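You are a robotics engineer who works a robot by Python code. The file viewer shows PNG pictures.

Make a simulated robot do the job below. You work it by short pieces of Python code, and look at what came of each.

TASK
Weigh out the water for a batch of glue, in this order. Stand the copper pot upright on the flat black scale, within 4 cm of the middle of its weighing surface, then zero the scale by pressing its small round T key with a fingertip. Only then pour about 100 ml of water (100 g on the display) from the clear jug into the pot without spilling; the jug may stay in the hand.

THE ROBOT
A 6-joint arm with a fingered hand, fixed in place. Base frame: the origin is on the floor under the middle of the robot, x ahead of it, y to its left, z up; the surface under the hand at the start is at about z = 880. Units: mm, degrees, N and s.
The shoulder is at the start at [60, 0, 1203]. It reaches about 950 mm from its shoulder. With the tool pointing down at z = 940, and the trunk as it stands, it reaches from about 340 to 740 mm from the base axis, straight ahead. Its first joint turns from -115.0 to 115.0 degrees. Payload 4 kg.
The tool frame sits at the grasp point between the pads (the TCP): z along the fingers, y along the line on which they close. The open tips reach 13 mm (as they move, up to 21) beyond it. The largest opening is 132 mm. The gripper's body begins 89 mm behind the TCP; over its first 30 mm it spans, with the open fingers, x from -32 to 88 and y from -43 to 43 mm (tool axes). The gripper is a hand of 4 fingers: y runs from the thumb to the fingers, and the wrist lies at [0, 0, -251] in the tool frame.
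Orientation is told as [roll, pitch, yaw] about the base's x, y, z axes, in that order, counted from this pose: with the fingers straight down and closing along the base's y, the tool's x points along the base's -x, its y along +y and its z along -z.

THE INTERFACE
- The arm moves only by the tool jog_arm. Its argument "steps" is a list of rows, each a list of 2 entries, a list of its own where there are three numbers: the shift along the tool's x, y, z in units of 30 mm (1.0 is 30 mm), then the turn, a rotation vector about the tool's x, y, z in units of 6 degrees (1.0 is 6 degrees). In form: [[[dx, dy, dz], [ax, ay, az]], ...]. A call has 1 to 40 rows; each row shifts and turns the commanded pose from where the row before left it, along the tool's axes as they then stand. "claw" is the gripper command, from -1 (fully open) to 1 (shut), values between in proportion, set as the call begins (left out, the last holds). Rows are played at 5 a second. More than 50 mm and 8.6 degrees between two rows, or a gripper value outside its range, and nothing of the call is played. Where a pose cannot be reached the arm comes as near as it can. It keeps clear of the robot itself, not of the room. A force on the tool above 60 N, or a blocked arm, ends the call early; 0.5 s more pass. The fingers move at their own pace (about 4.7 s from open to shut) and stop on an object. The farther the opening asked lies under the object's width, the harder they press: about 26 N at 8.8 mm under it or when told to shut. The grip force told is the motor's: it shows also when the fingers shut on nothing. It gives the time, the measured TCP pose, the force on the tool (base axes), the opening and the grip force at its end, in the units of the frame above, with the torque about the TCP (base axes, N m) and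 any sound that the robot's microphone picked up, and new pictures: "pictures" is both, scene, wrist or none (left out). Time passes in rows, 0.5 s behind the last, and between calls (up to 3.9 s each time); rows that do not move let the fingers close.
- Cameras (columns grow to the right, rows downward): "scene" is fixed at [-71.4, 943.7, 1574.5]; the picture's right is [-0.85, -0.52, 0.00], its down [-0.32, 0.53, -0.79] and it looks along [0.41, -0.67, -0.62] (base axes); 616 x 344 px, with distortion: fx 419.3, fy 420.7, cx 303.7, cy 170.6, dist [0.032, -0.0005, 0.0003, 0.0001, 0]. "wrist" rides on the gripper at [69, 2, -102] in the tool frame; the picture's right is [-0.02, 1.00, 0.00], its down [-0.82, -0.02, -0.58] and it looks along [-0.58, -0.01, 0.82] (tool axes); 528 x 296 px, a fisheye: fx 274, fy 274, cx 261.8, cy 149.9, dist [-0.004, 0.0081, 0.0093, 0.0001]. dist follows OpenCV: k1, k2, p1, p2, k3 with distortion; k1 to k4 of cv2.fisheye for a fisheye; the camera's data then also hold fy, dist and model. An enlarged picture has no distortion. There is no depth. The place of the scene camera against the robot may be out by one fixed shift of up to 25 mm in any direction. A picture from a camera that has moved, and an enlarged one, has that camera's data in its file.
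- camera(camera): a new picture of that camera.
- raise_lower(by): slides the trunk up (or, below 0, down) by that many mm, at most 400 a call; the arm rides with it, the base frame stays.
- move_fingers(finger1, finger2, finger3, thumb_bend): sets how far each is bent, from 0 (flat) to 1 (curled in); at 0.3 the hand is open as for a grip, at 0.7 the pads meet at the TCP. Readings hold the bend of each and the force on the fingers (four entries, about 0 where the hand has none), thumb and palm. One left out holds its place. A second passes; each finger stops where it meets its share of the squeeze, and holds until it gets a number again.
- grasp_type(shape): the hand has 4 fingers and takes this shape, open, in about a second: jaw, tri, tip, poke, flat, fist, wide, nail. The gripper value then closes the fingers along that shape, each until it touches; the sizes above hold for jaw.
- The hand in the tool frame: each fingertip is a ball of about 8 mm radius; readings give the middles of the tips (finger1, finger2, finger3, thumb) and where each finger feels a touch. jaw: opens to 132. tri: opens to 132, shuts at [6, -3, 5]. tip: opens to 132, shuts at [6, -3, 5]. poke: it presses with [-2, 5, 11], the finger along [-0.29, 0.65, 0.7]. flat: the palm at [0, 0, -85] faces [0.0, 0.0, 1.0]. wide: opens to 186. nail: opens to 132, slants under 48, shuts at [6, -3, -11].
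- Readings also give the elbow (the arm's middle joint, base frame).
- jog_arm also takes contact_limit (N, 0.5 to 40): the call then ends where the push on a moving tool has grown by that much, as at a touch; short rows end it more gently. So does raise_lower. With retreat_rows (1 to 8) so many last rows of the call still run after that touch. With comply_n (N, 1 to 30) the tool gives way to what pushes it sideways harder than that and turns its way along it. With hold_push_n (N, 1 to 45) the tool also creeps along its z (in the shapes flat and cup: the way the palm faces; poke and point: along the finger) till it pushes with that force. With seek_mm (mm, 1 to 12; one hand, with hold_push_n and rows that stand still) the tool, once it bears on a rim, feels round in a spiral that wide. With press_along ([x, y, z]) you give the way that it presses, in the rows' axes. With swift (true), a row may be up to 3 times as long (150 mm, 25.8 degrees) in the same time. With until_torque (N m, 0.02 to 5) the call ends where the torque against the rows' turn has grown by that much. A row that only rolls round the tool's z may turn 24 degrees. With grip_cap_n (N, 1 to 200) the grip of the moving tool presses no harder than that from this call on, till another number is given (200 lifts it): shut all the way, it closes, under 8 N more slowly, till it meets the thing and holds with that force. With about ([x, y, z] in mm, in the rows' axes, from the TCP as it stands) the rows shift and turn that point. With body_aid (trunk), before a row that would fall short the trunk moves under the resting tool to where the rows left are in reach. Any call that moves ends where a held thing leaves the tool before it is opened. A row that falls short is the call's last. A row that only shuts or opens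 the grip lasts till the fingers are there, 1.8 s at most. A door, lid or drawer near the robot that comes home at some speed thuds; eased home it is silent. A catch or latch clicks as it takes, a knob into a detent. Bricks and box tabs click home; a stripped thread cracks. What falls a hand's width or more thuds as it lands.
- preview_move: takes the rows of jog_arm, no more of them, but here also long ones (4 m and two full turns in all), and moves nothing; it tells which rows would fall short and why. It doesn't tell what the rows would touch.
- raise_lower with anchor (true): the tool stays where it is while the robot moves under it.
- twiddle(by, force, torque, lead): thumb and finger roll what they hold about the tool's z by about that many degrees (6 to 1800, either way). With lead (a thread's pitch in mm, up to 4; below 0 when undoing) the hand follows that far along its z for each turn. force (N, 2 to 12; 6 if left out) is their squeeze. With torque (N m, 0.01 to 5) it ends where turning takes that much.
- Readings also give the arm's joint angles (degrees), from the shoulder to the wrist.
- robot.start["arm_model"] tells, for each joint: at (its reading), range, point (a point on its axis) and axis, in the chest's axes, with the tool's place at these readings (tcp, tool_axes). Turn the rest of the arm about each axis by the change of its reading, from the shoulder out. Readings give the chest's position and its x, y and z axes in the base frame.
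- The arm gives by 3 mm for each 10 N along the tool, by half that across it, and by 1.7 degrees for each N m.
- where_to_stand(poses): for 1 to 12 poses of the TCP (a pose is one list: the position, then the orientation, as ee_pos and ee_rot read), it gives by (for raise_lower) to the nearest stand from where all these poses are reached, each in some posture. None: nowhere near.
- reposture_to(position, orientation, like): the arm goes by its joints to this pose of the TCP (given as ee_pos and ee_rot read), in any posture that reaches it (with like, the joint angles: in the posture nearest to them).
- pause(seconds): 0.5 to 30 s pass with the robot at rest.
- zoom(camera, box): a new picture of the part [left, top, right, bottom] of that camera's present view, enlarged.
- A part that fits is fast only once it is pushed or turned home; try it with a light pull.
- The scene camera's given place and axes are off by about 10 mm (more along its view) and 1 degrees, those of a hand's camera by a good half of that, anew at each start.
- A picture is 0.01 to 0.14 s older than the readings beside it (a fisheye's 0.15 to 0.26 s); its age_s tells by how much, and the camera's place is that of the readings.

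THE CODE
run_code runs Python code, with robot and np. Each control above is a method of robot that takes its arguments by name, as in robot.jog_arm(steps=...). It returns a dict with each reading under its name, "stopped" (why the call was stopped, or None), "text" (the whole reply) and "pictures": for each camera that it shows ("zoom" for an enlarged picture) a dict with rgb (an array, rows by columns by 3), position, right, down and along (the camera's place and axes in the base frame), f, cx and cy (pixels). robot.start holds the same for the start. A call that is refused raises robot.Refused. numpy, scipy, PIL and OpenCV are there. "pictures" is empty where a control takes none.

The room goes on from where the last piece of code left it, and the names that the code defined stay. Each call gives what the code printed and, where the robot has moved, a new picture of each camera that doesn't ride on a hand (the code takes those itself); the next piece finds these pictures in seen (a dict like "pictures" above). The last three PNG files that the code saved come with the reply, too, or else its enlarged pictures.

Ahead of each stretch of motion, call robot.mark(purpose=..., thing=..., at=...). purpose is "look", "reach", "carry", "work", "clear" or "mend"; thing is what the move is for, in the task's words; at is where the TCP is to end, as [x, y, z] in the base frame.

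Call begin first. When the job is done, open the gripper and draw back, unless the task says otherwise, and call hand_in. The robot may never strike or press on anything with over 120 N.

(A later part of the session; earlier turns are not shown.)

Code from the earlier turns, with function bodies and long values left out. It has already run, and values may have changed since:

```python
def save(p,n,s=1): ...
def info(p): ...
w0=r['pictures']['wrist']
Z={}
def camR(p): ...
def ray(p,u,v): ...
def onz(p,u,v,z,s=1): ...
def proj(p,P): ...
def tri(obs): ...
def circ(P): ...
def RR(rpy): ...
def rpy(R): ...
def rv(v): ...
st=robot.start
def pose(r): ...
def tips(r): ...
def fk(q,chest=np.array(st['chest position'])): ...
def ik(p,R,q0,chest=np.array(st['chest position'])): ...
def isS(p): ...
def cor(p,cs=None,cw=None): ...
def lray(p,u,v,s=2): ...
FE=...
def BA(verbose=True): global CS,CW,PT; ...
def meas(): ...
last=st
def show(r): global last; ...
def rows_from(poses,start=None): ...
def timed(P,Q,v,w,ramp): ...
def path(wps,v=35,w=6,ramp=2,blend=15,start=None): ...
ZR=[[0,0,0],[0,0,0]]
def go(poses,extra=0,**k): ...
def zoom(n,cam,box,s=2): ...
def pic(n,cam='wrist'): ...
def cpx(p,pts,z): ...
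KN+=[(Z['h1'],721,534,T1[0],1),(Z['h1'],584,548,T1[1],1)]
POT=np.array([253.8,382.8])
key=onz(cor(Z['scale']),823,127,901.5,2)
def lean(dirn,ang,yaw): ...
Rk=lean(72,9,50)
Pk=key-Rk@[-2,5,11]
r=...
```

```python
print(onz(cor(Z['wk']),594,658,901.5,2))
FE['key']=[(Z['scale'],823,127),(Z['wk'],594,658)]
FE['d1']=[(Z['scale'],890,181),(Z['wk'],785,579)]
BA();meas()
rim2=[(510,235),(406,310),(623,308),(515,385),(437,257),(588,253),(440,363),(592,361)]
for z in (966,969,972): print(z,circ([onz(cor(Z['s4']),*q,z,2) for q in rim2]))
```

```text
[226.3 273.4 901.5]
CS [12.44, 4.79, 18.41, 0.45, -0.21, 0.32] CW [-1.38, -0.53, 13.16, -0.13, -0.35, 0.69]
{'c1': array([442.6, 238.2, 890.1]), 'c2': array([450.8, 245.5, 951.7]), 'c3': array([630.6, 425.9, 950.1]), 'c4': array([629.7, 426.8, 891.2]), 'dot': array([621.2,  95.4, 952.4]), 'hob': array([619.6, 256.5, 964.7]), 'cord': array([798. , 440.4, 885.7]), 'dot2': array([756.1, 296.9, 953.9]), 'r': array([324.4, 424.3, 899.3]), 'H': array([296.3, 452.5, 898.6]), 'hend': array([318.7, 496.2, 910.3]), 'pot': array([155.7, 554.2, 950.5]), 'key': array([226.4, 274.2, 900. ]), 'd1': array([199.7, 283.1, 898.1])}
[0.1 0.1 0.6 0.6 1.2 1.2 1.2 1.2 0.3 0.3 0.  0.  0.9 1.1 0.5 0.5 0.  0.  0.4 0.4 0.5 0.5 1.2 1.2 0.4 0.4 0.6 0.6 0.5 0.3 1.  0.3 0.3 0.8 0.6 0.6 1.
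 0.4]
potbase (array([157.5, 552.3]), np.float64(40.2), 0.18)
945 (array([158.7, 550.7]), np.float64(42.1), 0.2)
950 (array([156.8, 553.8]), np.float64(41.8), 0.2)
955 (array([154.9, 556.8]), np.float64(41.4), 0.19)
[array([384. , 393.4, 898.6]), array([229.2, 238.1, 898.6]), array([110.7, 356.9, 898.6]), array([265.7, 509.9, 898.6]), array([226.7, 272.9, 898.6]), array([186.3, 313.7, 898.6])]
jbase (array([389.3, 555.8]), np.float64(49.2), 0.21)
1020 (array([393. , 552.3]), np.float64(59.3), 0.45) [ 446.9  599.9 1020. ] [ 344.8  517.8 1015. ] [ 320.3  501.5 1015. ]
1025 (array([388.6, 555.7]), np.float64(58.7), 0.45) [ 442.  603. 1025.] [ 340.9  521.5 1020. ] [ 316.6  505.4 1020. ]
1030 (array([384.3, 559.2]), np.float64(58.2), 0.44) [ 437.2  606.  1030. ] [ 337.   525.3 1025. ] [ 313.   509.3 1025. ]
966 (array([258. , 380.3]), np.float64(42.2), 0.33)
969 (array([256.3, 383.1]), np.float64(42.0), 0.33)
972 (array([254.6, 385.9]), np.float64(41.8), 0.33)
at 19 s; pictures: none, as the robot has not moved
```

```python
key=np.array([226,274,900.5]);Pk=key+[0,0,8]-Rk@[2.1,1.9,3.7]
r=go(path([(Pk+[0,0,9],Rk)],v=20,ramp=2));print(tips(r)[3])
if np.linalg.norm(tips(r)[3][:2]-key[:2])<3.5 and not r['stopped']:
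    robot.mark(purpose='work',thing='T key of the scale',at=(Pk-[0,0,2]).round().tolist())
    rows=rows_from(path([(Pk-[0,0,9],Rk)],v=1.8,ramp=0))
    up=[[(Rk.T@[0,0,d]/30).tolist(),[0,0,0]] for d in (6,12,12)]
    r=robot.jog_arm(steps=rows+up,contact_limit=6,retreat_rows=3);show(r);print(r['text'])
zoom('s5','scene',[250,150,400,280])
```

```text
{'stopped': None, 'time': 20.4, 'ee_pos': [228.8, 275.4, 921.7], 'ee_rot': [-3.2, 8.4, 50.0], 'ft_force': [-0.1, 0.2, 0.4], 'ft_torque': [-0.01, 0.03, -0.01], 'opening': 0.0, 'finger_force': 0.0, 'finger forces': [0.0, 0.0, 0.1, 0.1, 0.0, 0.0], 'joint angles': [-59.9, 42.7, 0.0, 131.0, -6.9, 15.2, -73.6], 'chest position': [-0.4, -0.7, 1203.6]}
{"joints allow a turn about the tool's z of": [240.0, -100.0]}
[228.2 275.3 916.4]
{'stopped': None, 'time': 23.4, 'ee_pos': [229.2, 273.9, 944.9], 'ee_rot': [-3.2, 8.3, 50.0], 'ft_force': [-0.4, 0.2, 0.7], 'ft_torque': [0.0, 0.01, -0.02], 'opening': 0.0, 'finger_force': 0.0, 'finger forces': [0.0, 0.1, 0.0, 0.0, 0.0, 0.1], 'joint angles': [-59.9, 39.0, 0.0, 131.5, -5.7, 18.3, -74.8], 'chest position': [-0.5, -0.9, 1203.6]}
{"joints allow a turn about the tool's z of": [240.0, -100.0], 'a touch in row 7; it went on from row 12': '', 'heard': 'click'}
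time: 23.4
ee_pos: [229.2, 273.9, 944.9]
ee_rot: [-3.2, 8.3, 50.0]
ft_force: [-0.4, 0.2, 0.7]
ft_torque: [0.0, 0.01, -0.02]
opening: 0.0
finger_force: 0.0
shape: poke
bend: [0.8, 0.81, 0.81, 0.31]
finger forces: [0.0, 0.1, 0.0, 0.0, 0.0, 0.1]
fingertips: [[18.5, 11.2, -33.6], [-18.2, 11.4, -33.1], [-17.7, -10.9, -32.7], [-0.3, 0.7, 5.3]]
joint angles: [-59.9, 39.0, 0.0, 131.5, -5.7, 18.3, -74.8]
elbow: [199.1, 236.3, 1483.0]
joints allow a turn about the tool's z of: [240.0, -100.0]
a touch in row 7; it went on from row 12
trunk travel left (down, up): [-910.0, 80.0]
chest position: [-0.5, -0.9, 1203.6]
chest axes: [[1.0, 0.0, 0.0001], [0.0, 1.0, 0.0002], [-0.0001, -0.0002, 1.0]]
heard: click
at 23 s; pictures: scene, s5.png
```

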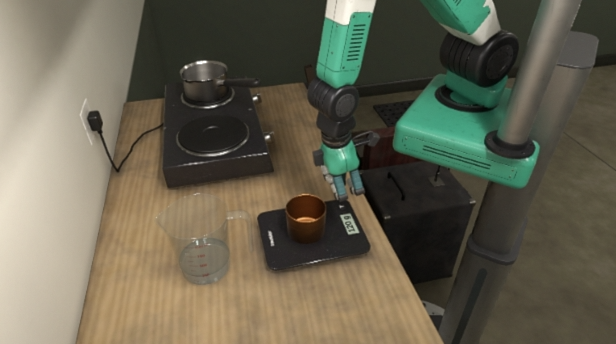

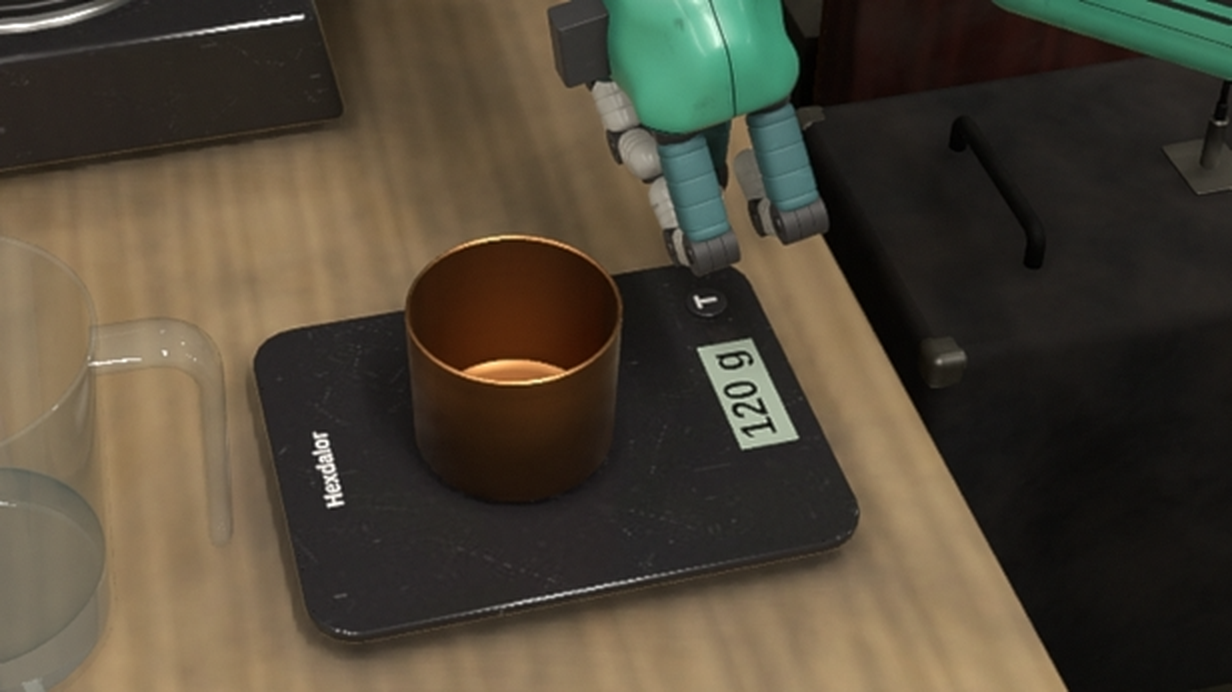

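```python
zoom('s5','scene',[250,150,400,280],1)
r=robot.pause(seconds=1.0);show(r)
zoom('s6','scene',[250,150,400,280],1)
```

```text
{'stopped': None, 'time': 24.4, 'ee_pos': [229.3, 274.1, 944.4], 'ee_rot': [-3.2, 8.4, 50.0], 'ft_force': [0.2, 0.3, -0.2], 'ft_torque': [-0.01, 0.0, -0.01], 'opening': 0.0, 'finger_force': 0.0, 'finger forces': [0.1, 0.0, 0.1, 0.1, 0.0, 0.0], 'joint angles': [-59.9, 39.1, 0.0, 131.4, -5.7, 18.3, -74.8], 'chest position': [-0.4, -0.7, 1203.6]}
{'mean force': [0.07, 0.31, -0.03]}
at 24 s; pictures: scene, s5.png, s6.png
```

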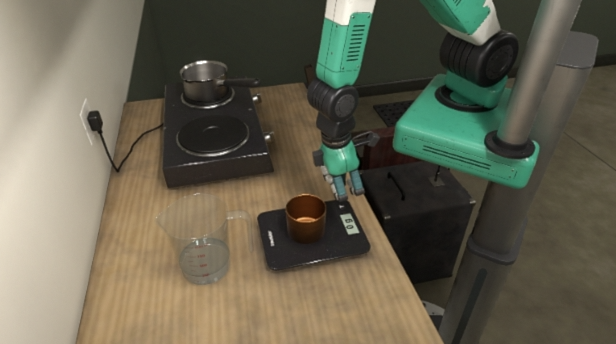

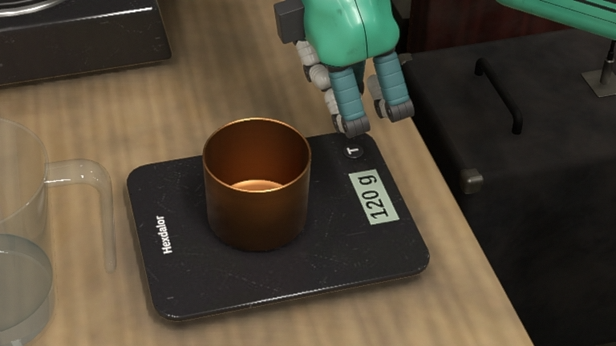

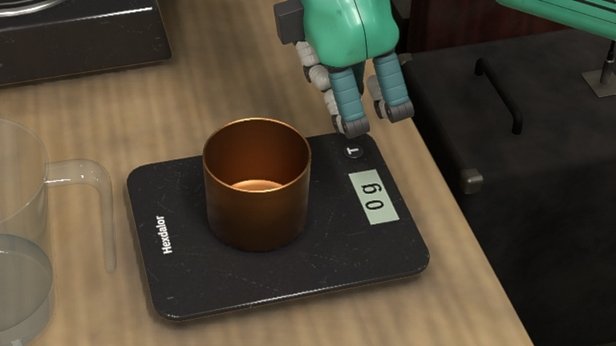

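```python
p,R=pose(st)
caps={}
for n,a,b in [('f1 dist',(543,434),(920,208)),('f1 mid',(582,215),(990,312)),('th dist',(946,186),(128,234)),('th mid',(880,20),(100,385)),('f2 dist',(352,391),(864,365))]:
    X,e=tri([(cor(Z['h0']),*a,2),(cor(w0),*b,2)]);caps[n]=R.T@(X-p);print(n,caps[n],e)
W=cor(w0);o=R.T@(W['position']-p)
for n,b in [('f1 dist',(838,196)),('f1 mid',(975,308)),('th dist',(242,219)),('th mid',(100,380))]:
    d=R.T@ray(W,b[0]/2,b[1]/2);print('pot grip',n,o+d*(caps[n][0]-o[0])/d[0])
zoom('j1','scene',[150,185,255,245]);zoom('j2','scene',[160,228,255,290])
```

```text
f1 dist [ 26.6  71.  -17.6] [0.5, 0.5]
f1 mid [ 27.6  60.  -49.7] [0.5, 0.5]
th dist [ 24.9 -75.1 -15.6] [0.8, 0.8]
th mid [ 14.2 -66.6 -45.3] [0.5, 0.5]
f2 dist [-10.3  70.9 -18. ] [0.6, 0.6]
pot grip f1 dist [ 26.6  53.7 -15.5]
pot grip f1 mid [ 27.6  57.4 -49.5]
pot grip th dist [ 24.9 -49.5 -13.5]
pot grip th mid [ 14.2 -68.  -43.7]
at 24 s; pictures: j1.png, j2.png
```

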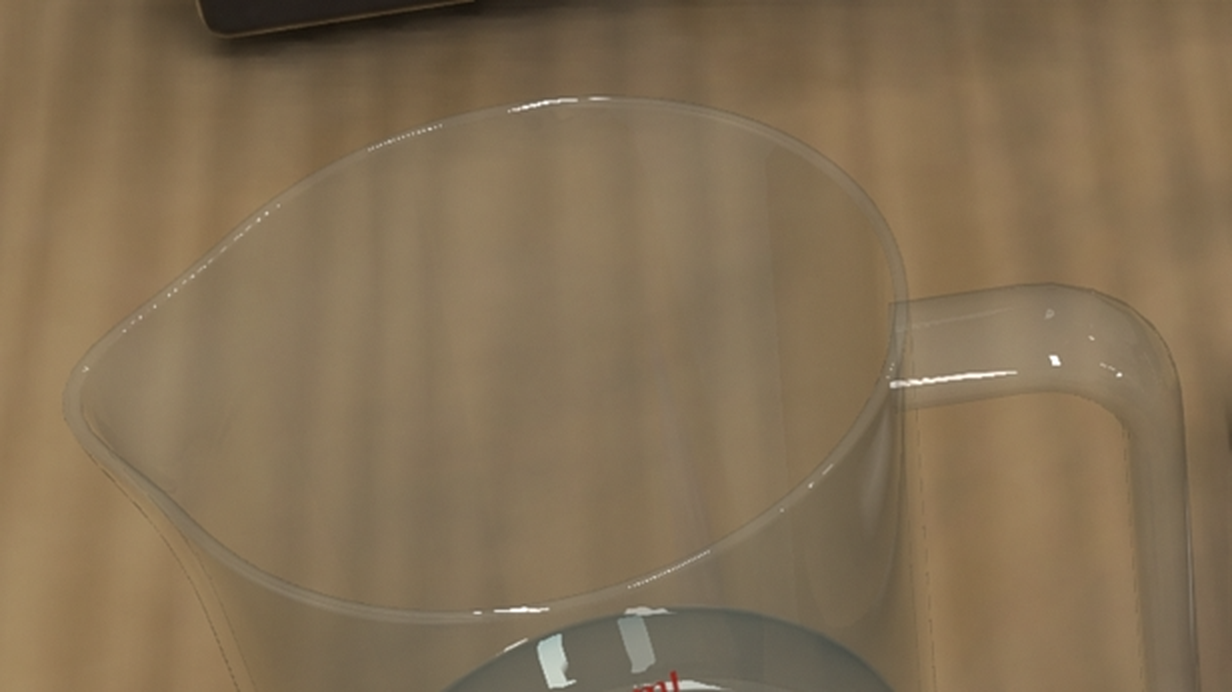

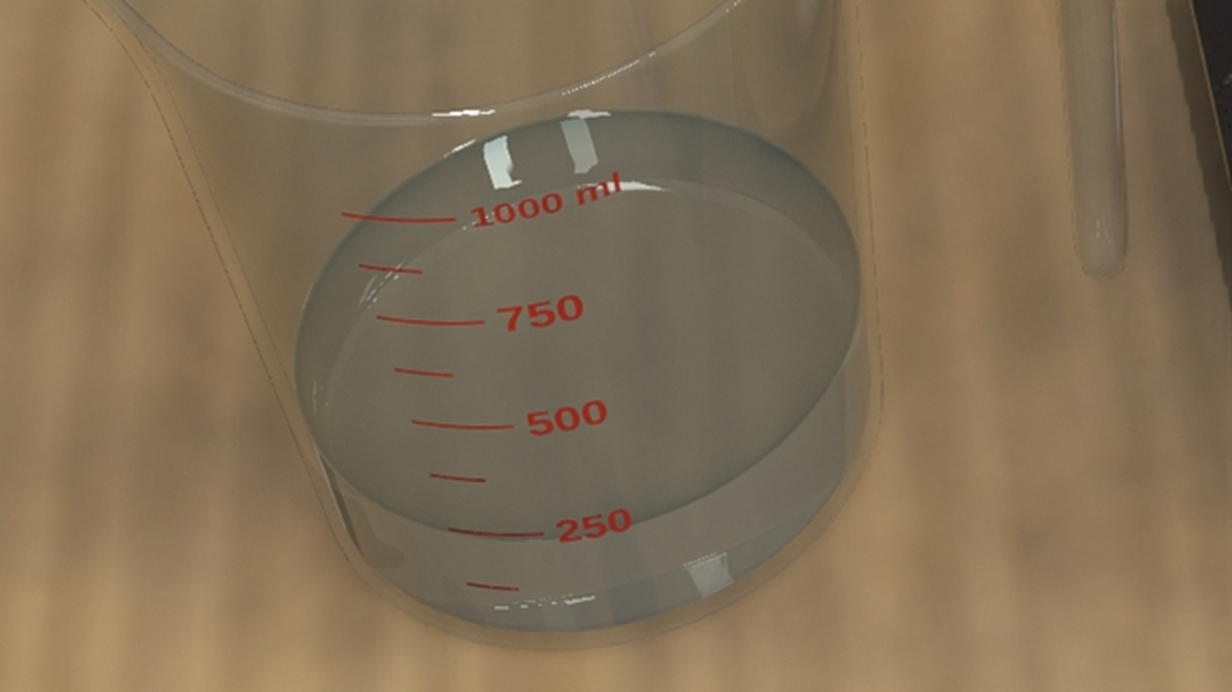

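```python
robot.mark(purpose='reach',thing='clear jug',at=[388,556,1005])
r=robot.grasp_type(shape='jaw');show(r)
ps=path([([240,295,1030],lean(72,6,47)),([320,440,1095],[0,0,41]),([388,556,1092],[0,0,39]),([388,556,1065],[0,0,39])],v=32,blend=20)
print(np.array([p for p,R in ps]))
pv=robot.preview_move(steps=rows_from(ps));print(pv['text'])
if 'every row is in reach' in pv['text']:
    r=go(ps,claw=-1);rj=r
    pic('w7');zoom('wj7','wrist',[130,10,400,290]);zoom('s7','scene',[130,150,290,290])
```

```text
{'stopped': None, 'time': 25.2, 'ee_pos': [229.3, 274.0, 944.4], 'ee_rot': [-3.2, 8.4, 50.0], 'ft_force': [0.3, 0.6, 0.9], 'ft_torque': [0.0, 0.0, -0.01], 'opening': 129.0, 'finger_force': 0.1, 'finger forces': [0.0, 0.0, 0.0, 0.0, 0.0, 0.0], 'joint angles': [-59.9, 39.1, 0.0, 131.4, -5.7, 18.3, -74.8], 'chest position': [-0.4, -0.7, 1203.6]}
[[ 230.6  276.5  954.5]
 [ 233.1  281.5  974.8]
 [ 237.3  289.6 1005.1]
 [ 245.5  305.  1030.9]
 [ 259.   329.5 1045.3]
 [ 273.2  355.2 1057. ]
 [ 287.4  380.9 1068.5]
 [ 301.6  406.7 1080. ]
 [ 316.2  432.8 1090. ]
 [ 331.7  459.9 1094. ]
 [ 347.7  487.2 1093.8]
 [ 363.6  514.4 1093. ]
 [ 379.5  541.4 1089.5]
 [ 386.7  553.7 1075.2]
 [ 388.   556.  1065. ]]
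every row is in reach
fingertips at the last pose, as now bent (base frame): [[328.0, 603.0, 1058.0], [356.0, 625.0, 1058.0], [448.0, 512.0, 1059.0], [420.0, 490.0, 1059.0]]
{'stopped': None, 'time': 28.7, 'ee_pos': [387.3, 555.6, 1064.2], 'ee_rot': [-0.4, -0.1, 39.2], 'ft_force': [-0.2, -0.8, 0.2], 'ft_torque': [-0.01, -0.02, 0.01], 'opening': 131.0, 'finger_force': 0.1, 'finger forces': [0.0, 0.1, 0.0, 0.0, 0.0, 0.0], 'joint angles': [-59.7, 58.0, 0.0, 51.1, -0.5, 70.9, -69.2], 'chest position': [-0.5, -0.8, 1203.6]}
{"joints allow a turn about the tool's z of": [240.0, -100.0]}
at 29 s; pictures: scene, w7.png, wj7.png, s7.png
```

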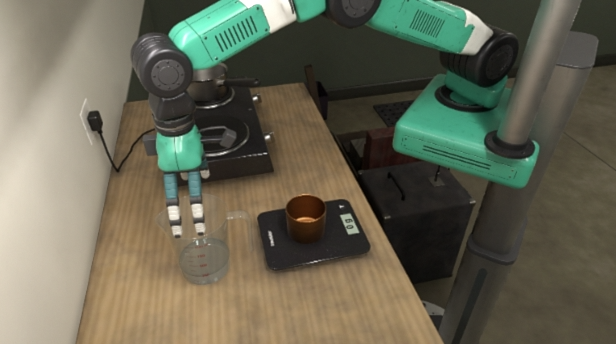

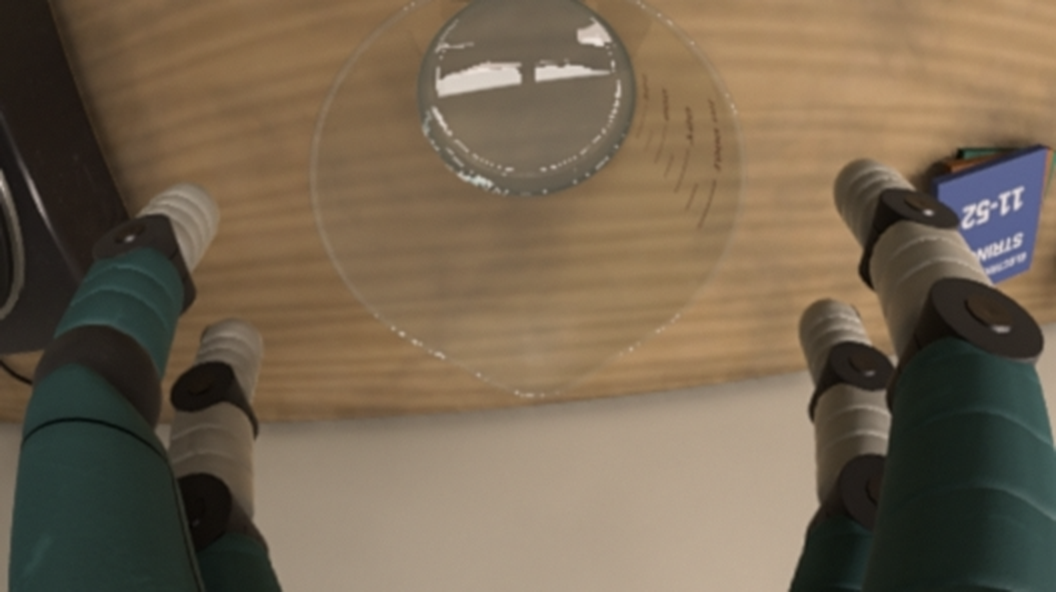

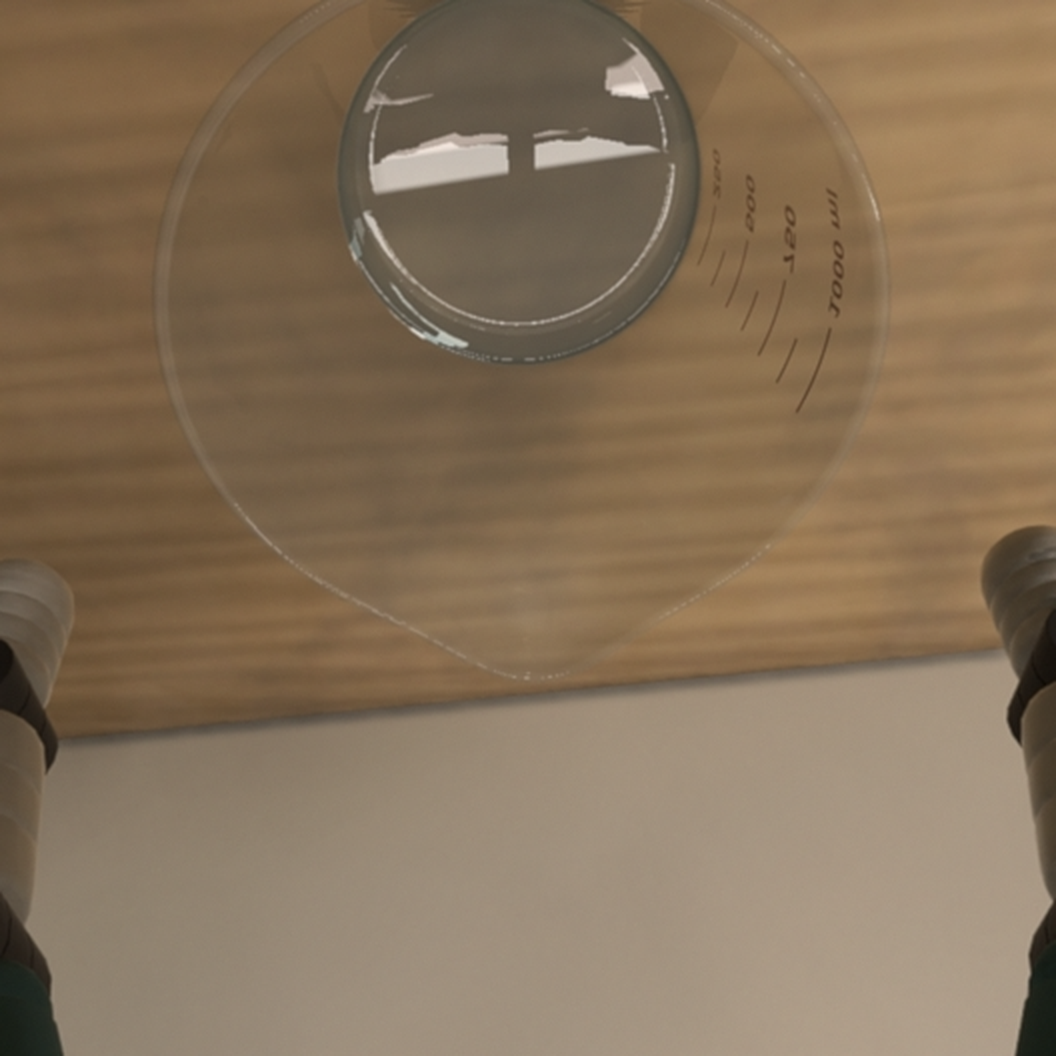

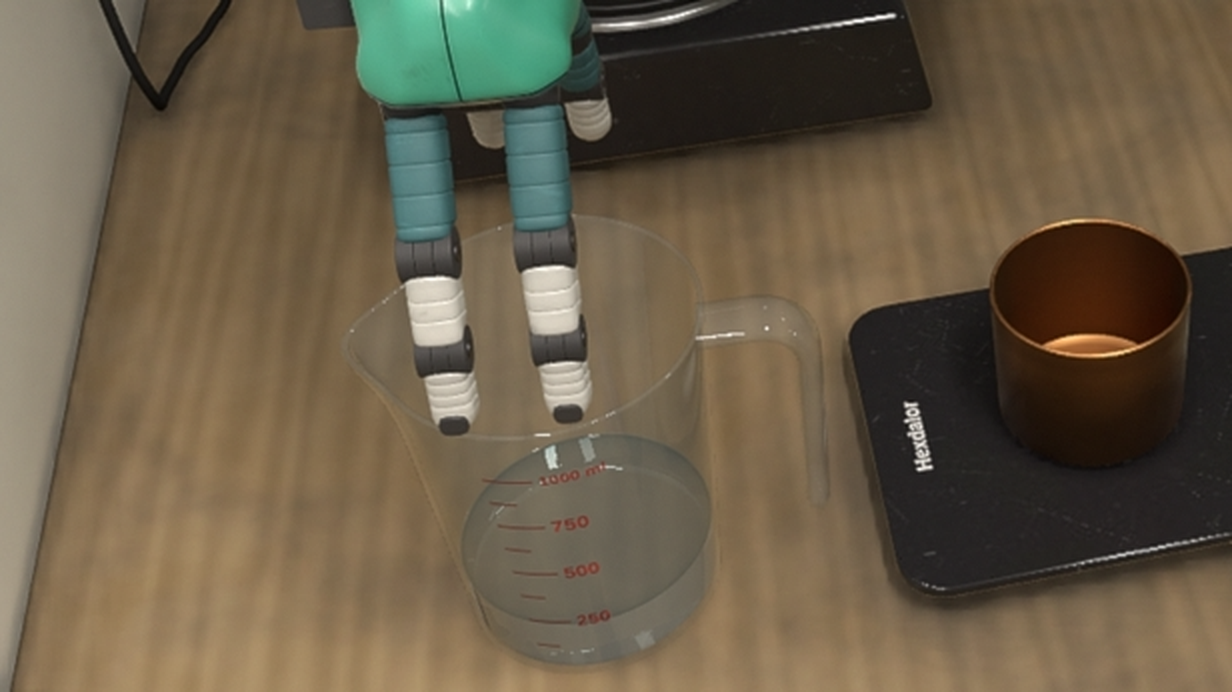

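```python
FE['m1000a']=[(Z['j2'],342,214),(Z['wj7'],797,412)]
FE['m1000b']=[(Z['j2'],455,219),(Z['wj7'],830,329)]
FE['m250a']=[(Z['j2'],448,530),(Z['wj7'],698,266)]
FE['m500a']=[(Z['j2'],412,421),(Z['wj7'],726,308)]
p,R=pose(rj);T2=p+np.array([[18,73.5,5],[-18,73.5,5],[-18,-73.5,5],[18,-73.5,5]])@R.T
print(proj(cor(Z['s7']),T2)*2+.5)
KN+=[(Z['s7'],568,398,T2[0],1.3),(Z['s7'],455,410,T2[1],1.3),(Z['s7'],491,127,T2[2],1.3),(Z['s7'],590,119,T2[3],1.3)]
BA()
jw=[(153,300),(178,175),(232,85),(310,10),(190,450),(890,290),(862,160),(800,62),(735,5),(860,425)]
js=[(590,96),(440,122),(720,110),(830,158),(895,235),(850,455),(760,535),(640,592),(480,623)]
for z in (1021,1025,1029):
    print(z,circ([onz(cor(Z['wj7']),*q,z,2) for q in jw]),onz(cor(Z['wj7']),533,681,z,2),circ([onz(cor(Z['j1']),*q,z,2) for q in js]),onz(cor(Z['j1']),64,402,z,2))
print(tri([(cor(Z['wj7']),533,680,2),(cor(Z['j1']),66,402,2)]))
print(circ([onz(cor(Z['s4']),*q,969,2) for q in rim2]))
g=np.mgrid[-72:72:1.5,-60:60:1.5,3.75:145:1.5];ang=np.abs(np.arctan2(g[1],g[0]));rad=np.hypot(g[0],g[1])
for sp in (0,13):
    rin=47.5+9*g[2]/145+sp*np.clip((g[2]-115)/30,0,1)**1.5*np.clip(1-ang/.65,0,1)**1.5;m=rad<rin
    print(sp,[(t,int((m&((g[2]-145)*np.cos(np.radians(t))-(g[0]-56.5-sp)*np.sin(np.radians(t))<0)).sum()*1.5**3/1000)) for t in range(54,82,2)])
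```

```text
[[568.7 394.5]
 [458.  405.5]
 [495.3 128.9]
 [590.1 120.8]]
CS [11.44, 3.16, 18.51, 0.34, -0.12, 0.29] CW [-1.5, -0.5, 13.01, 0.0, -0.27, 0.77]
{'c1': array([441.2, 238.9, 890.6]), 'c2': array([449.6, 246.1, 952. ]), 'c3': array([629.1, 426.2, 950.4]), 'c4': array([628.1, 427.2, 891.6]), 'dot': array([619.4,  96.4, 952.4]), 'hob': array([618.1, 257. , 964.7]), 'cord': array([796. , 440.7, 885.9]), 'dot2': array([754.3, 297.4, 953.8]), 'r': array([323.3, 424.9, 900.2]), 'H': array([295.3, 453. , 899.6]), 'hend': array([317.7, 496.7, 911.3]), 'pot': array([155.4, 554.1, 950.7]), 'key': array([225.9, 274. , 899.8]), 'd1': array([199.3, 282.9, 898.1]), 'm1000a': array([ 369.9,  611.6, 1001.9]), 'm1000b': array([ 354. ,  603.2, 1001.9]), 'm250a': array([372. , 606.2, 916.9]), 'm500a': array([371.2, 608. , 947.5])}
[0.1 0.1 0.6 0.6 1.2 1.2 1.2 1.2 0.3 0.3 0.  0.  0.9 1.1 0.5 0.5 0.  0.  0.4 0.4 0.5 0.5 1.4 1.4 0.5 0.5 0.6 0.6 0.  0.  0.1 0.1 0.2 0.2 0.2 0.2 0.5
 0.2 0.9 0.4 0.4 0.7 0.4 0.7 1.  0.2 0.7 1.1 1.1 0.6]
1021 (array([390.1, 557.2]), np.float64(61.3), 0.29) [ 446.8  603.6 1021. ] (array([391.3, 553.3]), np.float64(60.1), 0.16) [ 445.5  601.2 1021. ]
1025 (array([388.6, 556.1]), np.float64(59.5), 0.28) [ 443.6  601.  1025. ] (array([387.9, 556.1]), np.float64(59.7), 0.16) [ 441.7  603.6 1025. ]
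1029 (array([387.1, 554.9]), np.float64(57.7), 0.27) [ 440.4  598.5 1029. ] (array([384.4, 558.8]), np.float64(59.3), 0.16) [ 437.8  606.  1029. ]
(array([ 444.3,  601.9, 1022.8]), [0.6, 0.6])
(array([256. , 382.9]), np.float64(42.0), 0.32)
0 [(54, 523), (56, 479), (58, 434), (60, 389), (62, 346), (64, 304), (66, 265), (68, 227), (70, 191), (72, 158), (74, 127), (76, 98), (78, 71), (80, 47)]
13 [(54, 380), (56, 334), (58, 290), (60, 248), (62, 208), (64, 171), (66, 138), (68, 107), (70, 79), (72, 55), (74, 35), (76, 18), (78, 6), (80, 0)]
at 29 s; pictures: none, as the robot has not moved
```

```python
JUG=np.array([388.4,556.1,1025.]);JY=39.4
r=go(path([([388.6,556.2,1008],[0,0,JY])],v=14,ramp=2));print(r.get('touch'))
if not r['stopped'] and max(r['finger forces'])<1:
    r=robot.jog_arm(steps=[ZR]*3,claw=1,grip_cap_n=20);show(r);print(r['text']);rg=r
pic('w8');zoom('s8','scene',[130,150,290,290])
```

```text
{'stopped': None, 'time': 30.5, 'ee_pos': [388.3, 558.8, 1008.4], 'ee_rot': [0.1, -0.3, 39.1], 'ft_force': [-0.5, -0.1, -0.1], 'ft_torque': [0.0, -0.02, -0.01], 'opening': 131.0, 'finger_force': 0.0, 'finger forces': [0.1, 0.0, 0.0, 0.0, 0.0, 0.1], 'joint angles': [-59.5, 61.6, 0.0, 54.2, 0.0, 64.0, -69.5], 'chest position': [-0.4, -0.7, 1203.6]}
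{"joints allow a turn about the tool's z of": [240.0, -100.0]}
None
{'stopped': None, 'time': 32.5, 'ee_pos': [388.5, 558.7, 1008.3], 'ee_rot': [0.1, -0.4, 39.0], 'ft_force': [0.8, -0.5, -0.2], 'ft_torque': [0.07, -0.01, 0.01], 'opening': 105.2, 'finger_force': 20.0, 'finger forces': [19.3, 20.0, 16.8, 0.0, 22.5, 0.0], 'joint angles': [-59.5, 61.5, 0.0, 54.4, 0.0, 63.7, -69.6], 'chest position': [-0.3, -0.7, 1203.6]}
{'mean force': [-0.06, -0.32, 0.03], 'touch': [[17.6, 55.3, 5.6], [-18.1, 55.1, 3.9], [-17.1, -54.0, 5.2], [17.7, -55.8, -17.1]], "joints allow a turn about the tool's z of": [240.0, -100.0]}
time: 32.5
ee_pos: [388.5, 558.7, 1008.3]
ee_rot: [0.1, -0.4, 39.0]
ft_force: [0.8, -0.5, -0.2]
mean force: [-0.06, -0.32, 0.03]
ft_torque: [0.07, -0.01, 0.01]
opening: 105.2
finger_force: 20.0
shape: jaw
bend: [0.38, 0.39, 0.39, 0.38]
finger forces: [19.3, 20.0, 16.8, 0.0, 22.5, 0.0]
fingertips: [[17.9, 60.2, 5.3], [-18.0, 59.9, 5.0], [-18.4, -59.1, 6.1], [18.5, -61.0, 5.1]]
touch: [[17.6, 55.3, 5.6], [-18.1, 55.1, 3.9], [-17.1, -54.0, 5.2], [17.7, -55.8, -17.1]]
joint angles: [-59.5, 61.5, 0.0, 54.4, 0.0, 63.7, -69.6]
elbow: [241.3, 309.3, 1357.2]
joints allow a turn about the tool's z of: [240.0, -100.0]
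trunk travel left (down, up): [-910.0, 80.0]
chest position: [-0.3, -0.7, 1203.6]
chest axes: [[1.0, 0.0, -0.0001], [0.0, 1.0, 0.0], [0.0001, 0.0, 1.0]]
at 33 s; pictures: scene, w8.png, s8.png
```

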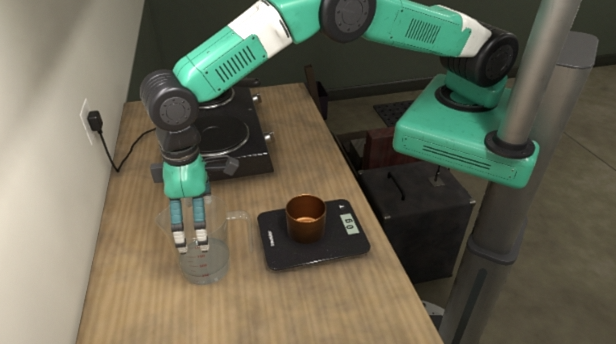

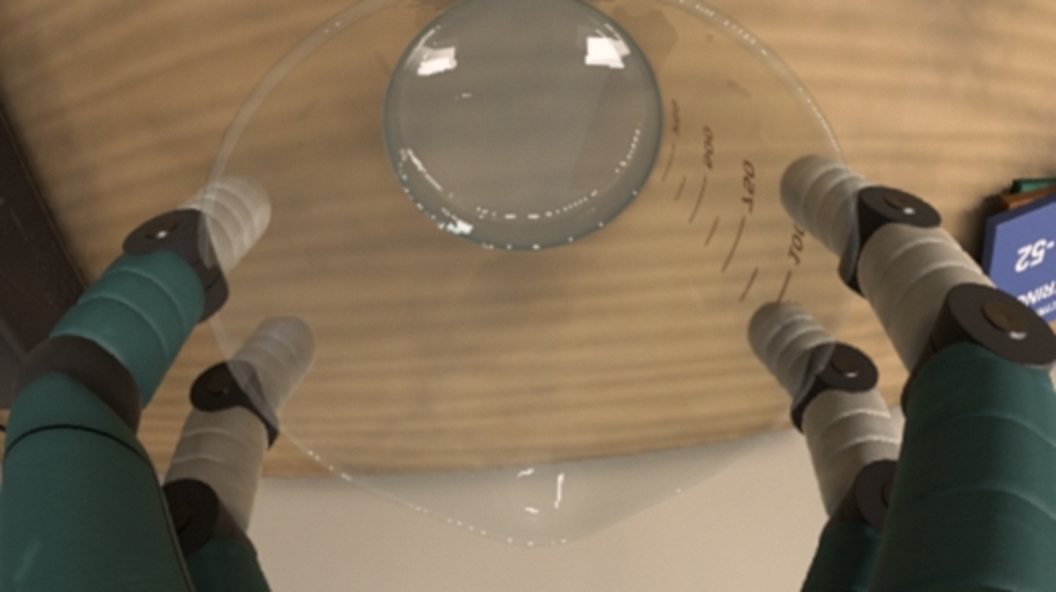

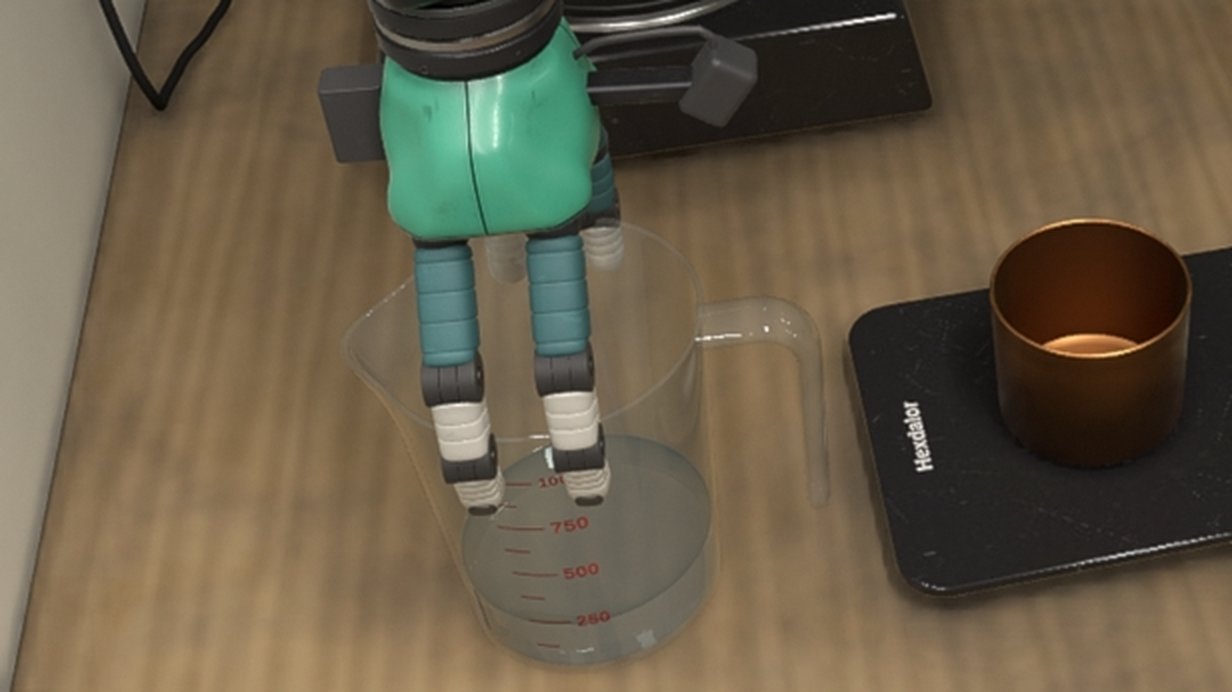

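```python
pg,Rg=pose(rg);cmd=(pg.copy(),Rg.copy())
lipw=onz(cor(Z['w8']),540,546,1023,2);print('lip',lipw,Rg.T@(lipw-pg))
print(circ([onz(cor(Z['w8']),*q,1025,2) for q in [(355,0),(280,58),(222,140),(198,240),(700,2),(775,55),(835,135)]]))
RjT=Rg.T@rv([0,0,JY]); cT=np.array([0,0.2,-16.7]); LIP=np.array([71.,0,-2])
def toolpose(c,yaw,th):
    Rj=rv([0,0,yaw])@rv([0,th,0]);Rt=Rj@RjT.T;return np.array(c,float)-Rt@cT,Rt
POT=np.array([255,382.9]);PY=-56
def pourpose(th,h,back=8):
    Rj=rv([0,0,PY])@rv([0,th,0]);lip=np.r_[POT,969+h]-back*(rv([0,0,PY])@[1,0,0]);return toolpose(lip-Rj@LIP,PY,th)
JP=[[(59.6+10.4*z/145)*np.cos(a),(59.6+10.4*z/145)*np.sin(a),z] for z in np.linspace(-145,0,30) for a in np.linspace(0,6.283,60)]+[[72,0,-2],[65,0,-14]]+[[-108,0,z] for z in range(-118,0,8)]
JP=np.array(JP)
def clear(pp):
    p,R=pp;X=p+(cT+JP@RjT.T)@R.T;d=np.hypot(np.maximum(0,np.linalg.norm(X[:,:2]-POT,axis=1)-42),np.maximum(0,X[:,2]-969));return round(d.min()),round(X[:,2].min())
wps=[(pg+[0,0,55],Rg),toolpose([285,530,1090],-12,4),toolpose([215,470,1075],-46,22),pourpose(42,38,16),pourpose(52,26,9)]
carry=path(wps,v=20,w=4.6,ramp=4,blend=16,start=cmd)
q=np.array(last['joint angles'])
for pp in carry+[pourpose(t,20) for t in (56,60,65,70,75,78)]:
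    q,e=ik(*pp,q);print(pp[0],rpy(pp[1]),clear(pp),q)
print(len(carry),robot.preview_move(steps=rows_from(carry+[pourpose(t,20) for t in (60,68,76)],cmd))['text'])
```

```text
lip [ 448.5  607.5 1023. ] [-77.4   0.2 -14.2]
(array([388.4, 558.2]), np.float64(61.2), 0.19)
[ 388.5  558.7 1012.2] [ 0.1 -0.4 39. ] (76, 884) [-59.6  61.3  -0.   54.   -0.   64.3 -69.4]
[ 388.5  558.7 1020.1] [ 0.1 -0.4 39. ] (76, 892) [-59.6  60.8   0.   53.6  -0.   65.2 -69.4]
[ 388.4  558.7 1031.9] [ 0.1 -0.4 39. ] (76, 904) [-59.6  60.   -0.   53.   -0.   66.6 -69.4]
[ 387.7  558.5 1047.6] [ 0.1 -0.4 38.6] (76, 919) [-59.6  59.    0.   52.2  -0.   68.4 -69. ]
[ 381.   556.6 1062.4] [ 0.2 -0.1 35.3] (75, 934) [-60.   57.3   0.   53.1   0.2  69.5 -65.4]
[ 371.8  554.1 1064.8] [ 0.3  0.2 30.8] (75, 936) [-60.5  55.9   0.   55.5   0.4  68.6 -60.5]
[ 362.6  551.6 1065.8] [ 0.4  0.6 26.3] (78, 937) [-61.   54.7   0.   58.    0.7  67.5 -55.6]
[ 353.4  549.1 1066.7] [ 0.5  0.9 21.8] (83, 937) [-61.5  53.5   0.   60.4   1.1  66.5 -50.7]
[ 344.3  546.6 1067.5] [ 0.5  1.3 17.3] (90, 938) [-62.   52.4   0.   62.7   1.4  65.5 -45.9]
[ 335.1  544.1 1068.4] [ 0.5  1.6 12.8] (85, 938) [-62.5  51.3   0.   64.9   1.8  64.5 -41. ]
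[ 325.9  541.5 1069.3] [0.5 2.  8.2] (79, 939) [-63.   50.2   0.   67.    2.2  63.5 -36.2]
[ 316.7  539.  1070.2] [0.5 2.4 3.7] (73, 940) [-63.6  49.1   0.   69.1   2.6  62.6 -31.4]
[ 307.5  536.5 1071.1] [ 0.4  2.7 -0.8] (68, 940) [-64.1  48.1   0.   71.2   3.   61.6 -26.6]
[ 298.4  534.  1071.9] [ 0.3  3.1 -5.3] (64, 941) [-64.6  47.1   0.   73.2   3.5  60.6 -21.8]
[ 289.2  531.  1072.5] [ 0.3  3.6 -9.8] (59, 941) [-65.1  46.    0.   75.4   4.1  59.4 -17.2]
[ 280.   526.4 1072.2] [  0.5   4.8 -14.1] (54, 940) [-65.2  44.7   0.   78.2   5.7  57.7 -13.7]
[ 271.2  520.3 1070.9] [  0.8   6.7 -18.2] (49, 937) [-64.9  43.2   0.   81.7   8.2  55.3 -11.6]
[ 262.5  513.8 1069.3] [  1.2   8.8 -22.1] (45, 935) [-64.5  41.8   0.   85.5  11.2  52.6 -10.1]
[ 253.9  507.2 1067.7] [  1.3  11.  -26.1] (42, 932) [-64.   40.3   0.   89.3  14.4  49.9  -9. ]
[ 245.2  500.6 1066. ] [  1.4  13.1 -30. ] (39, 930) [-63.6  38.9   0.   93.1  17.8  47.2  -8.3]
[ 236.6  494.1 1064.4] [  1.3  15.3 -34. ] (37, 928) [-63.2  37.5   0.   96.9  21.7  44.4  -8. ]
[ 228.   487.5 1062.7] [  1.   17.4 -38.1] (35, 926) [-62.8  36.2   0.  100.7  25.9  41.7  -8.2]
[ 219.6  480.9 1061. ] [  0.6  19.6 -42.2] (35, 924) [-62.4  35.    0.  104.5  30.8  39.   -9.3]
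[ 213.2  474.4 1058.8] [  0.3  22.4 -45.8] (34, 922) [-61.6  33.9   0.  108.5  37.6  36.4 -13. ]
[ 211.   468.5 1055.9] [  0.3  26.1 -48.4] (32, 919) [-59.9  33.4   0.  112.2  46.9  34.7 -21. ]
[ 210.8  463.1 1052.7] [  0.4  30.1 -50.5] (30, 917) [-57.8  33.4   0.  115.7  57.3  34.3 -31.1]
[ 210.8  457.7 1049.5] [  0.3  34.2 -52.5] (27, 916) [-55.7  33.8   0.  118.9  67.6  35.1 -41.4]
[ 211.1  452.4 1046.4] [  0.1  38.3 -54.5] (24, 916) [-53.5  34.5   0.  121.9  76.9  37.2 -51.2]
[ 212.5  446.9 1043.9] [ -0.2  42.6 -56. ] (21, 917) [-51.   35.7   0.  124.4  84.1  40.6 -59.8]
[ 214.7  442.5 1042.8] [ -0.3  46.2 -56.5] (18, 919) [-48.8  37.    0.  125.7  87.6  44.3 -65.5]
[ 216.8  439.3 1042.3] [ -0.4  48.9 -56.6] (16, 921) [-47.1  38.2   0.  126.4  89.3  47.2 -69. ]
[ 218.2  437.1 1042. ] [ -0.4  50.7 -56.6] (15, 923) [-46.   39.    0.  126.8  90.1  49.2 -71.2]
[ 218.9  436.  1041.8] [ -0.4  51.6 -56.6] (15, 924) [-45.4  39.5   0.  126.9  90.5  50.2 -72.2]
[ 221.4  432.4 1039.5] [ -0.5  55.6 -56.7] (12, 927) [-43.3  41.8   0.  127.3  91.8  54.5 -76.5]
[ 223.4  429.4 1043. ] [ -0.6  59.6 -56.8] (15, 936) [-41.3  43.5   0.  127.5  92.1  58.9 -79.2]
[ 226.2  425.3 1047. ] [ -0.7  64.6 -56.9] (18, 948) [-39.   45.8   0.  127.5  91.9  64.2 -82.3]
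[ 229.1  421.  1050.6] [ -1.   69.6 -57.1] (19, 961) [-36.9  48.4   0.  127.2  91.4  69.4 -85. ]
[ 232.2  416.4 1053.7] [ -1.4  74.6 -57.5] (19, 973) [-35.1  51.2   0.  126.6  90.6  74.6 -87.3]
[ 234.1  413.6 1055.3] [ -1.7  77.6 -57.9] (19, 981) [-34.1  53.    0.  126.1  90.   77.6 -88.6]
33 every row is in reach
fingertips at the last pose, as now bent (base frame): [[278.0, 457.0, 1071.0], [283.0, 448.0, 1036.0], [184.0, 383.0, 1038.0], [178.0, 389.0, 1074.0]]
at 33 s; pictures: scene
```

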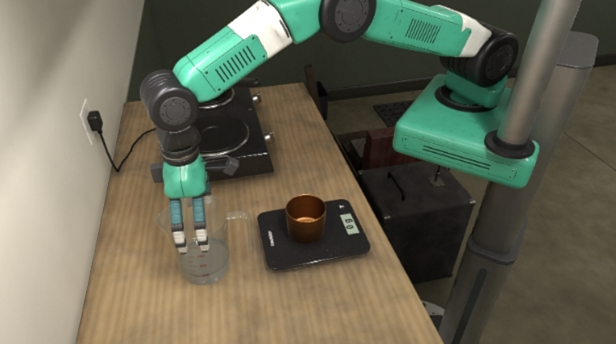

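```python
def go(poses,extra=0,**k):
    global cmd
    r=robot.jog_arm(steps=rows_from(poses,cmd)+[ZR]*extra,**k);show(r);cmd=pose(r) if r['stopped'] else poses[-1];return r
LIP=np.array([72.,0,-1.5])
wps=[(pg+[0,0,60],Rg),toolpose([285,530,1098],-12,4),toolpose([215,470,1087],-46,22),pourpose(40,50,19),pourpose(48,38,12)]
carry=path(wps,v=20,w=4.6,ramp=4,blend=16,start=cmd);print([clear(p) for p in carry][-10:],carry[-1][0],rpy(carry[-1][1]))
robot.mark(purpose='carry',thing='clear jug',at=carry[-1][0].round().tolist())
r=go(carry);print(r['text'])
pic('w9');zoom('s9','scene',[210,140,410,300])
```

```text
[(39, 935), (39, 933), (39, 930), (37, 927), (35, 925), (32, 925), (29, 925), (26, 926), (25, 927), (24, 928)] [ 214.9  442.  1050.2] [ -0.3  47.6 -56.6]
{'stopped': None, 'time': 39.2, 'ee_pos': [216.8, 441.9, 1051.9], 'ee_rot': [-0.7, 47.8, -56.9], 'ft_force': [0.1, 0.4, -3.5], 'ft_torque': [-0.16, -0.11, -0.02], 'opening': 105.1, 'finger_force': 20.0, 'finger forces': [19.4, 20.0, 16.8, 0.0, 22.8, 0.1], 'joint angles': [-47.8, 36.3, 0.0, 125.9, 87.0, 46.1, -65.1], 'chest position': [-0.1, -0.6, 1203.6]}
{'touch': [[17.3, 55.8, 5.7], [-18.1, 55.0, 5.5], [-17.1, -54.7, 4.7], [17.4, -57.2, -17.3]], "joints allow a turn about the tool's z of": [230.0, -100.0]}
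time: 39.2
ee_pos: [216.8, 441.9, 1051.9]
ee_rot: [-0.7, 47.8, -56.9]
ft_force: [0.1, 0.4, -3.5]
ft_torque: [-0.16, -0.11, -0.02]
opening: 105.1
finger_force: 20.0
shape: jaw
bend: [0.38, 0.39, 0.39, 0.38]
finger forces: [19.4, 20.0, 16.8, 0.0, 22.8, 0.1]
fingertips: [[17.9, 60.2, 5.3], [-18.0, 59.9, 5.0], [-18.4, -59.1, 6.1], [17.0, -60.8, 5.2]]
touch: [[17.3, 55.8, 5.7], [-18.1, 55.0, 5.5], [-17.1, -54.7, 4.7], [17.4, -57.2, -17.3]]
joint angles: [-47.8, 36.3, 0.0, 125.9, 87.0, 46.1, -65.1]
elbow: [235.7, 192.6, 1494.6]
joints allow a turn about the tool's z of: [230.0, -100.0]
trunk travel left (down, up): [-910.0, 80.0]
chest position: [-0.1, -0.6, 1203.6]
chest axes: [[1.0, 0.0, -0.0003], [0.0, 1.0, -0.0001], [0.0003, 0.0001, 1.0]]
at 39 s; pictures: scene, w9.png, s9.png
```

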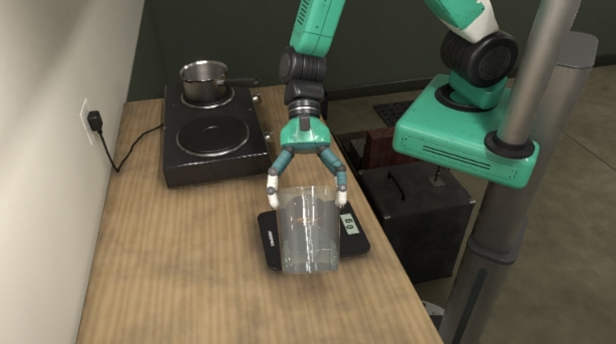

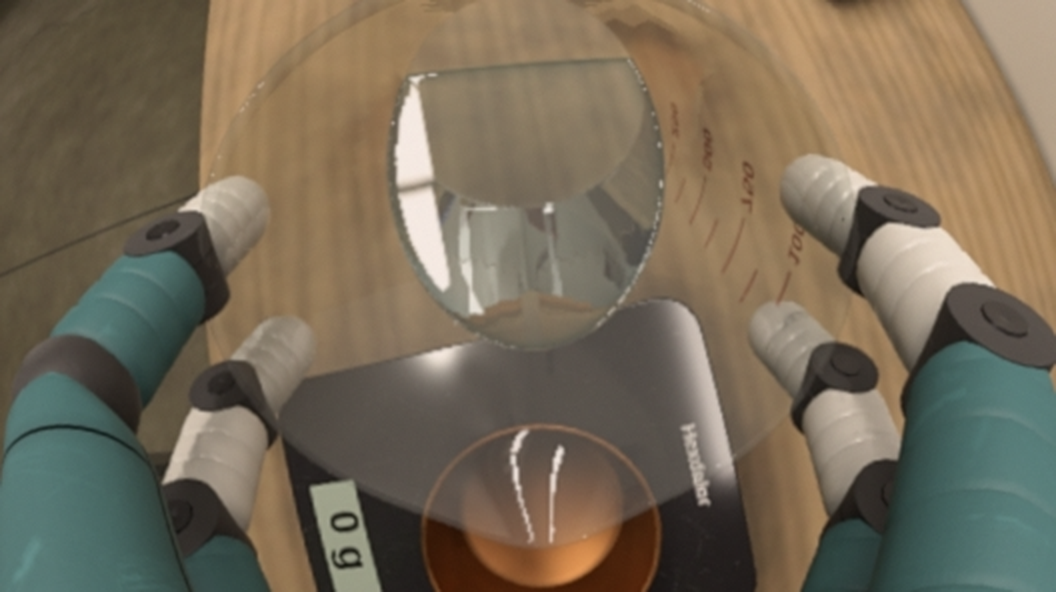

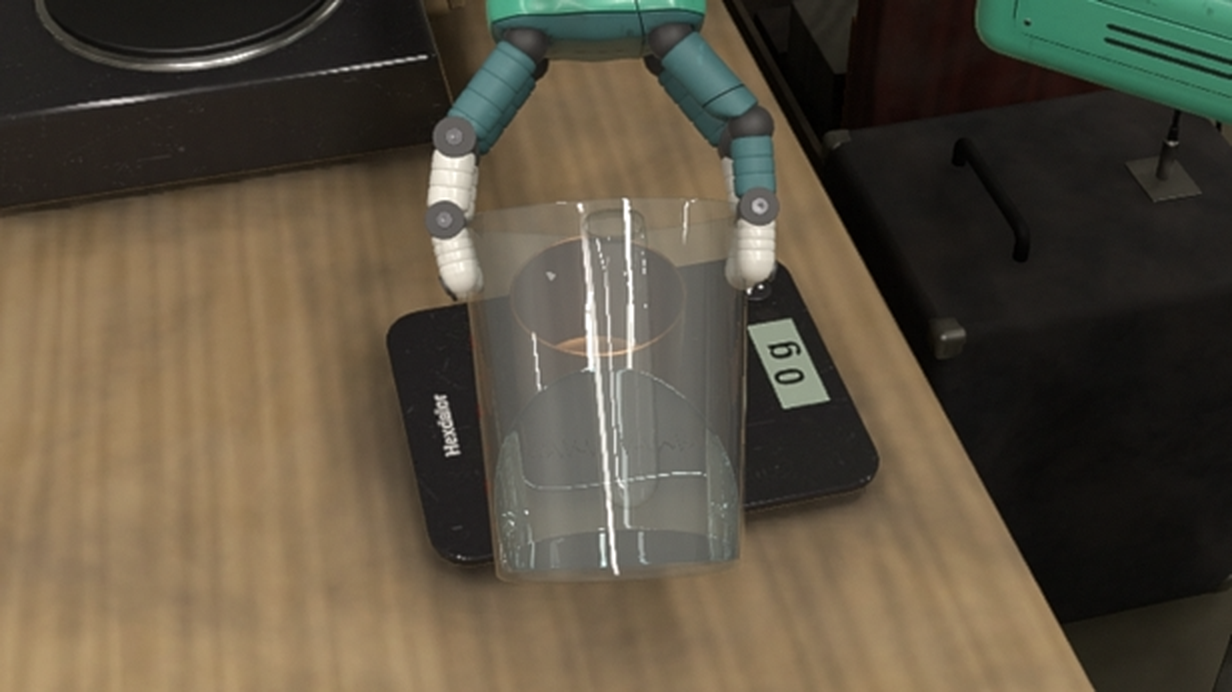

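```python
print(circ([onz(cor(Z['w9']),*q,969,2) for q in [(540,424),(421,535),(661,535),(455,455),(622,452),(433,585),(650,585)]]))
def state():
    p,R=pose(last);Rj=R@RjT;print('tilt',round(np.degrees(np.arccos(Rj[2,2])),2),'lip',p+R@cT+Rj@LIP)
state()
robot.mark(purpose='work',thing='water from the clear jug into the copper pot',at=pourpose(67,18)[0].round().tolist())
r=go(path([pourpose(53,28,10),pourpose(59,20,8)],v=5,w=1.5,ramp=3,blend=3,start=cmd));state()
pic('w10');zoom('s10','scene',[240,160,390,290],1)
```

```text
(array([254.9, 383.6]), np.float64(42.2), 0.3)
tilt 48.21 lip [ 249.9  392.8 1008.4]
{'stopped': None, 'time': 41.7, 'ee_pos': [223.7, 430.3, 1045.1], 'ee_rot': [-1.0, 58.4, -57.2], 'ft_force': [0.3, -0.9, -4.5], 'ft_torque': [-0.17, -0.09, -0.04], 'opening': 105.1, 'finger_force': 19.7, 'finger forces': [19.4, 19.9, 17.0, 0.1, 22.8, 0.1], 'joint angles': [-41.7, 42.5, 0.0, 127.4, 91.4, 57.6, -77.6], 'chest position': [-0.2, -0.5, 1203.6]}
{'touch': [[16.8, 54.9, 5.4], [-17.9, 54.4, 4.9], [-17.1, -54.5, 4.5], [16.8, -58.1, -17.3]], "joints allow a turn about the tool's z of": [250.0, -90.0]}
tilt 58.81 lip [251.7 388.6 991.5]
at 42 s; pictures: scene, w10.png, s10.png
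```

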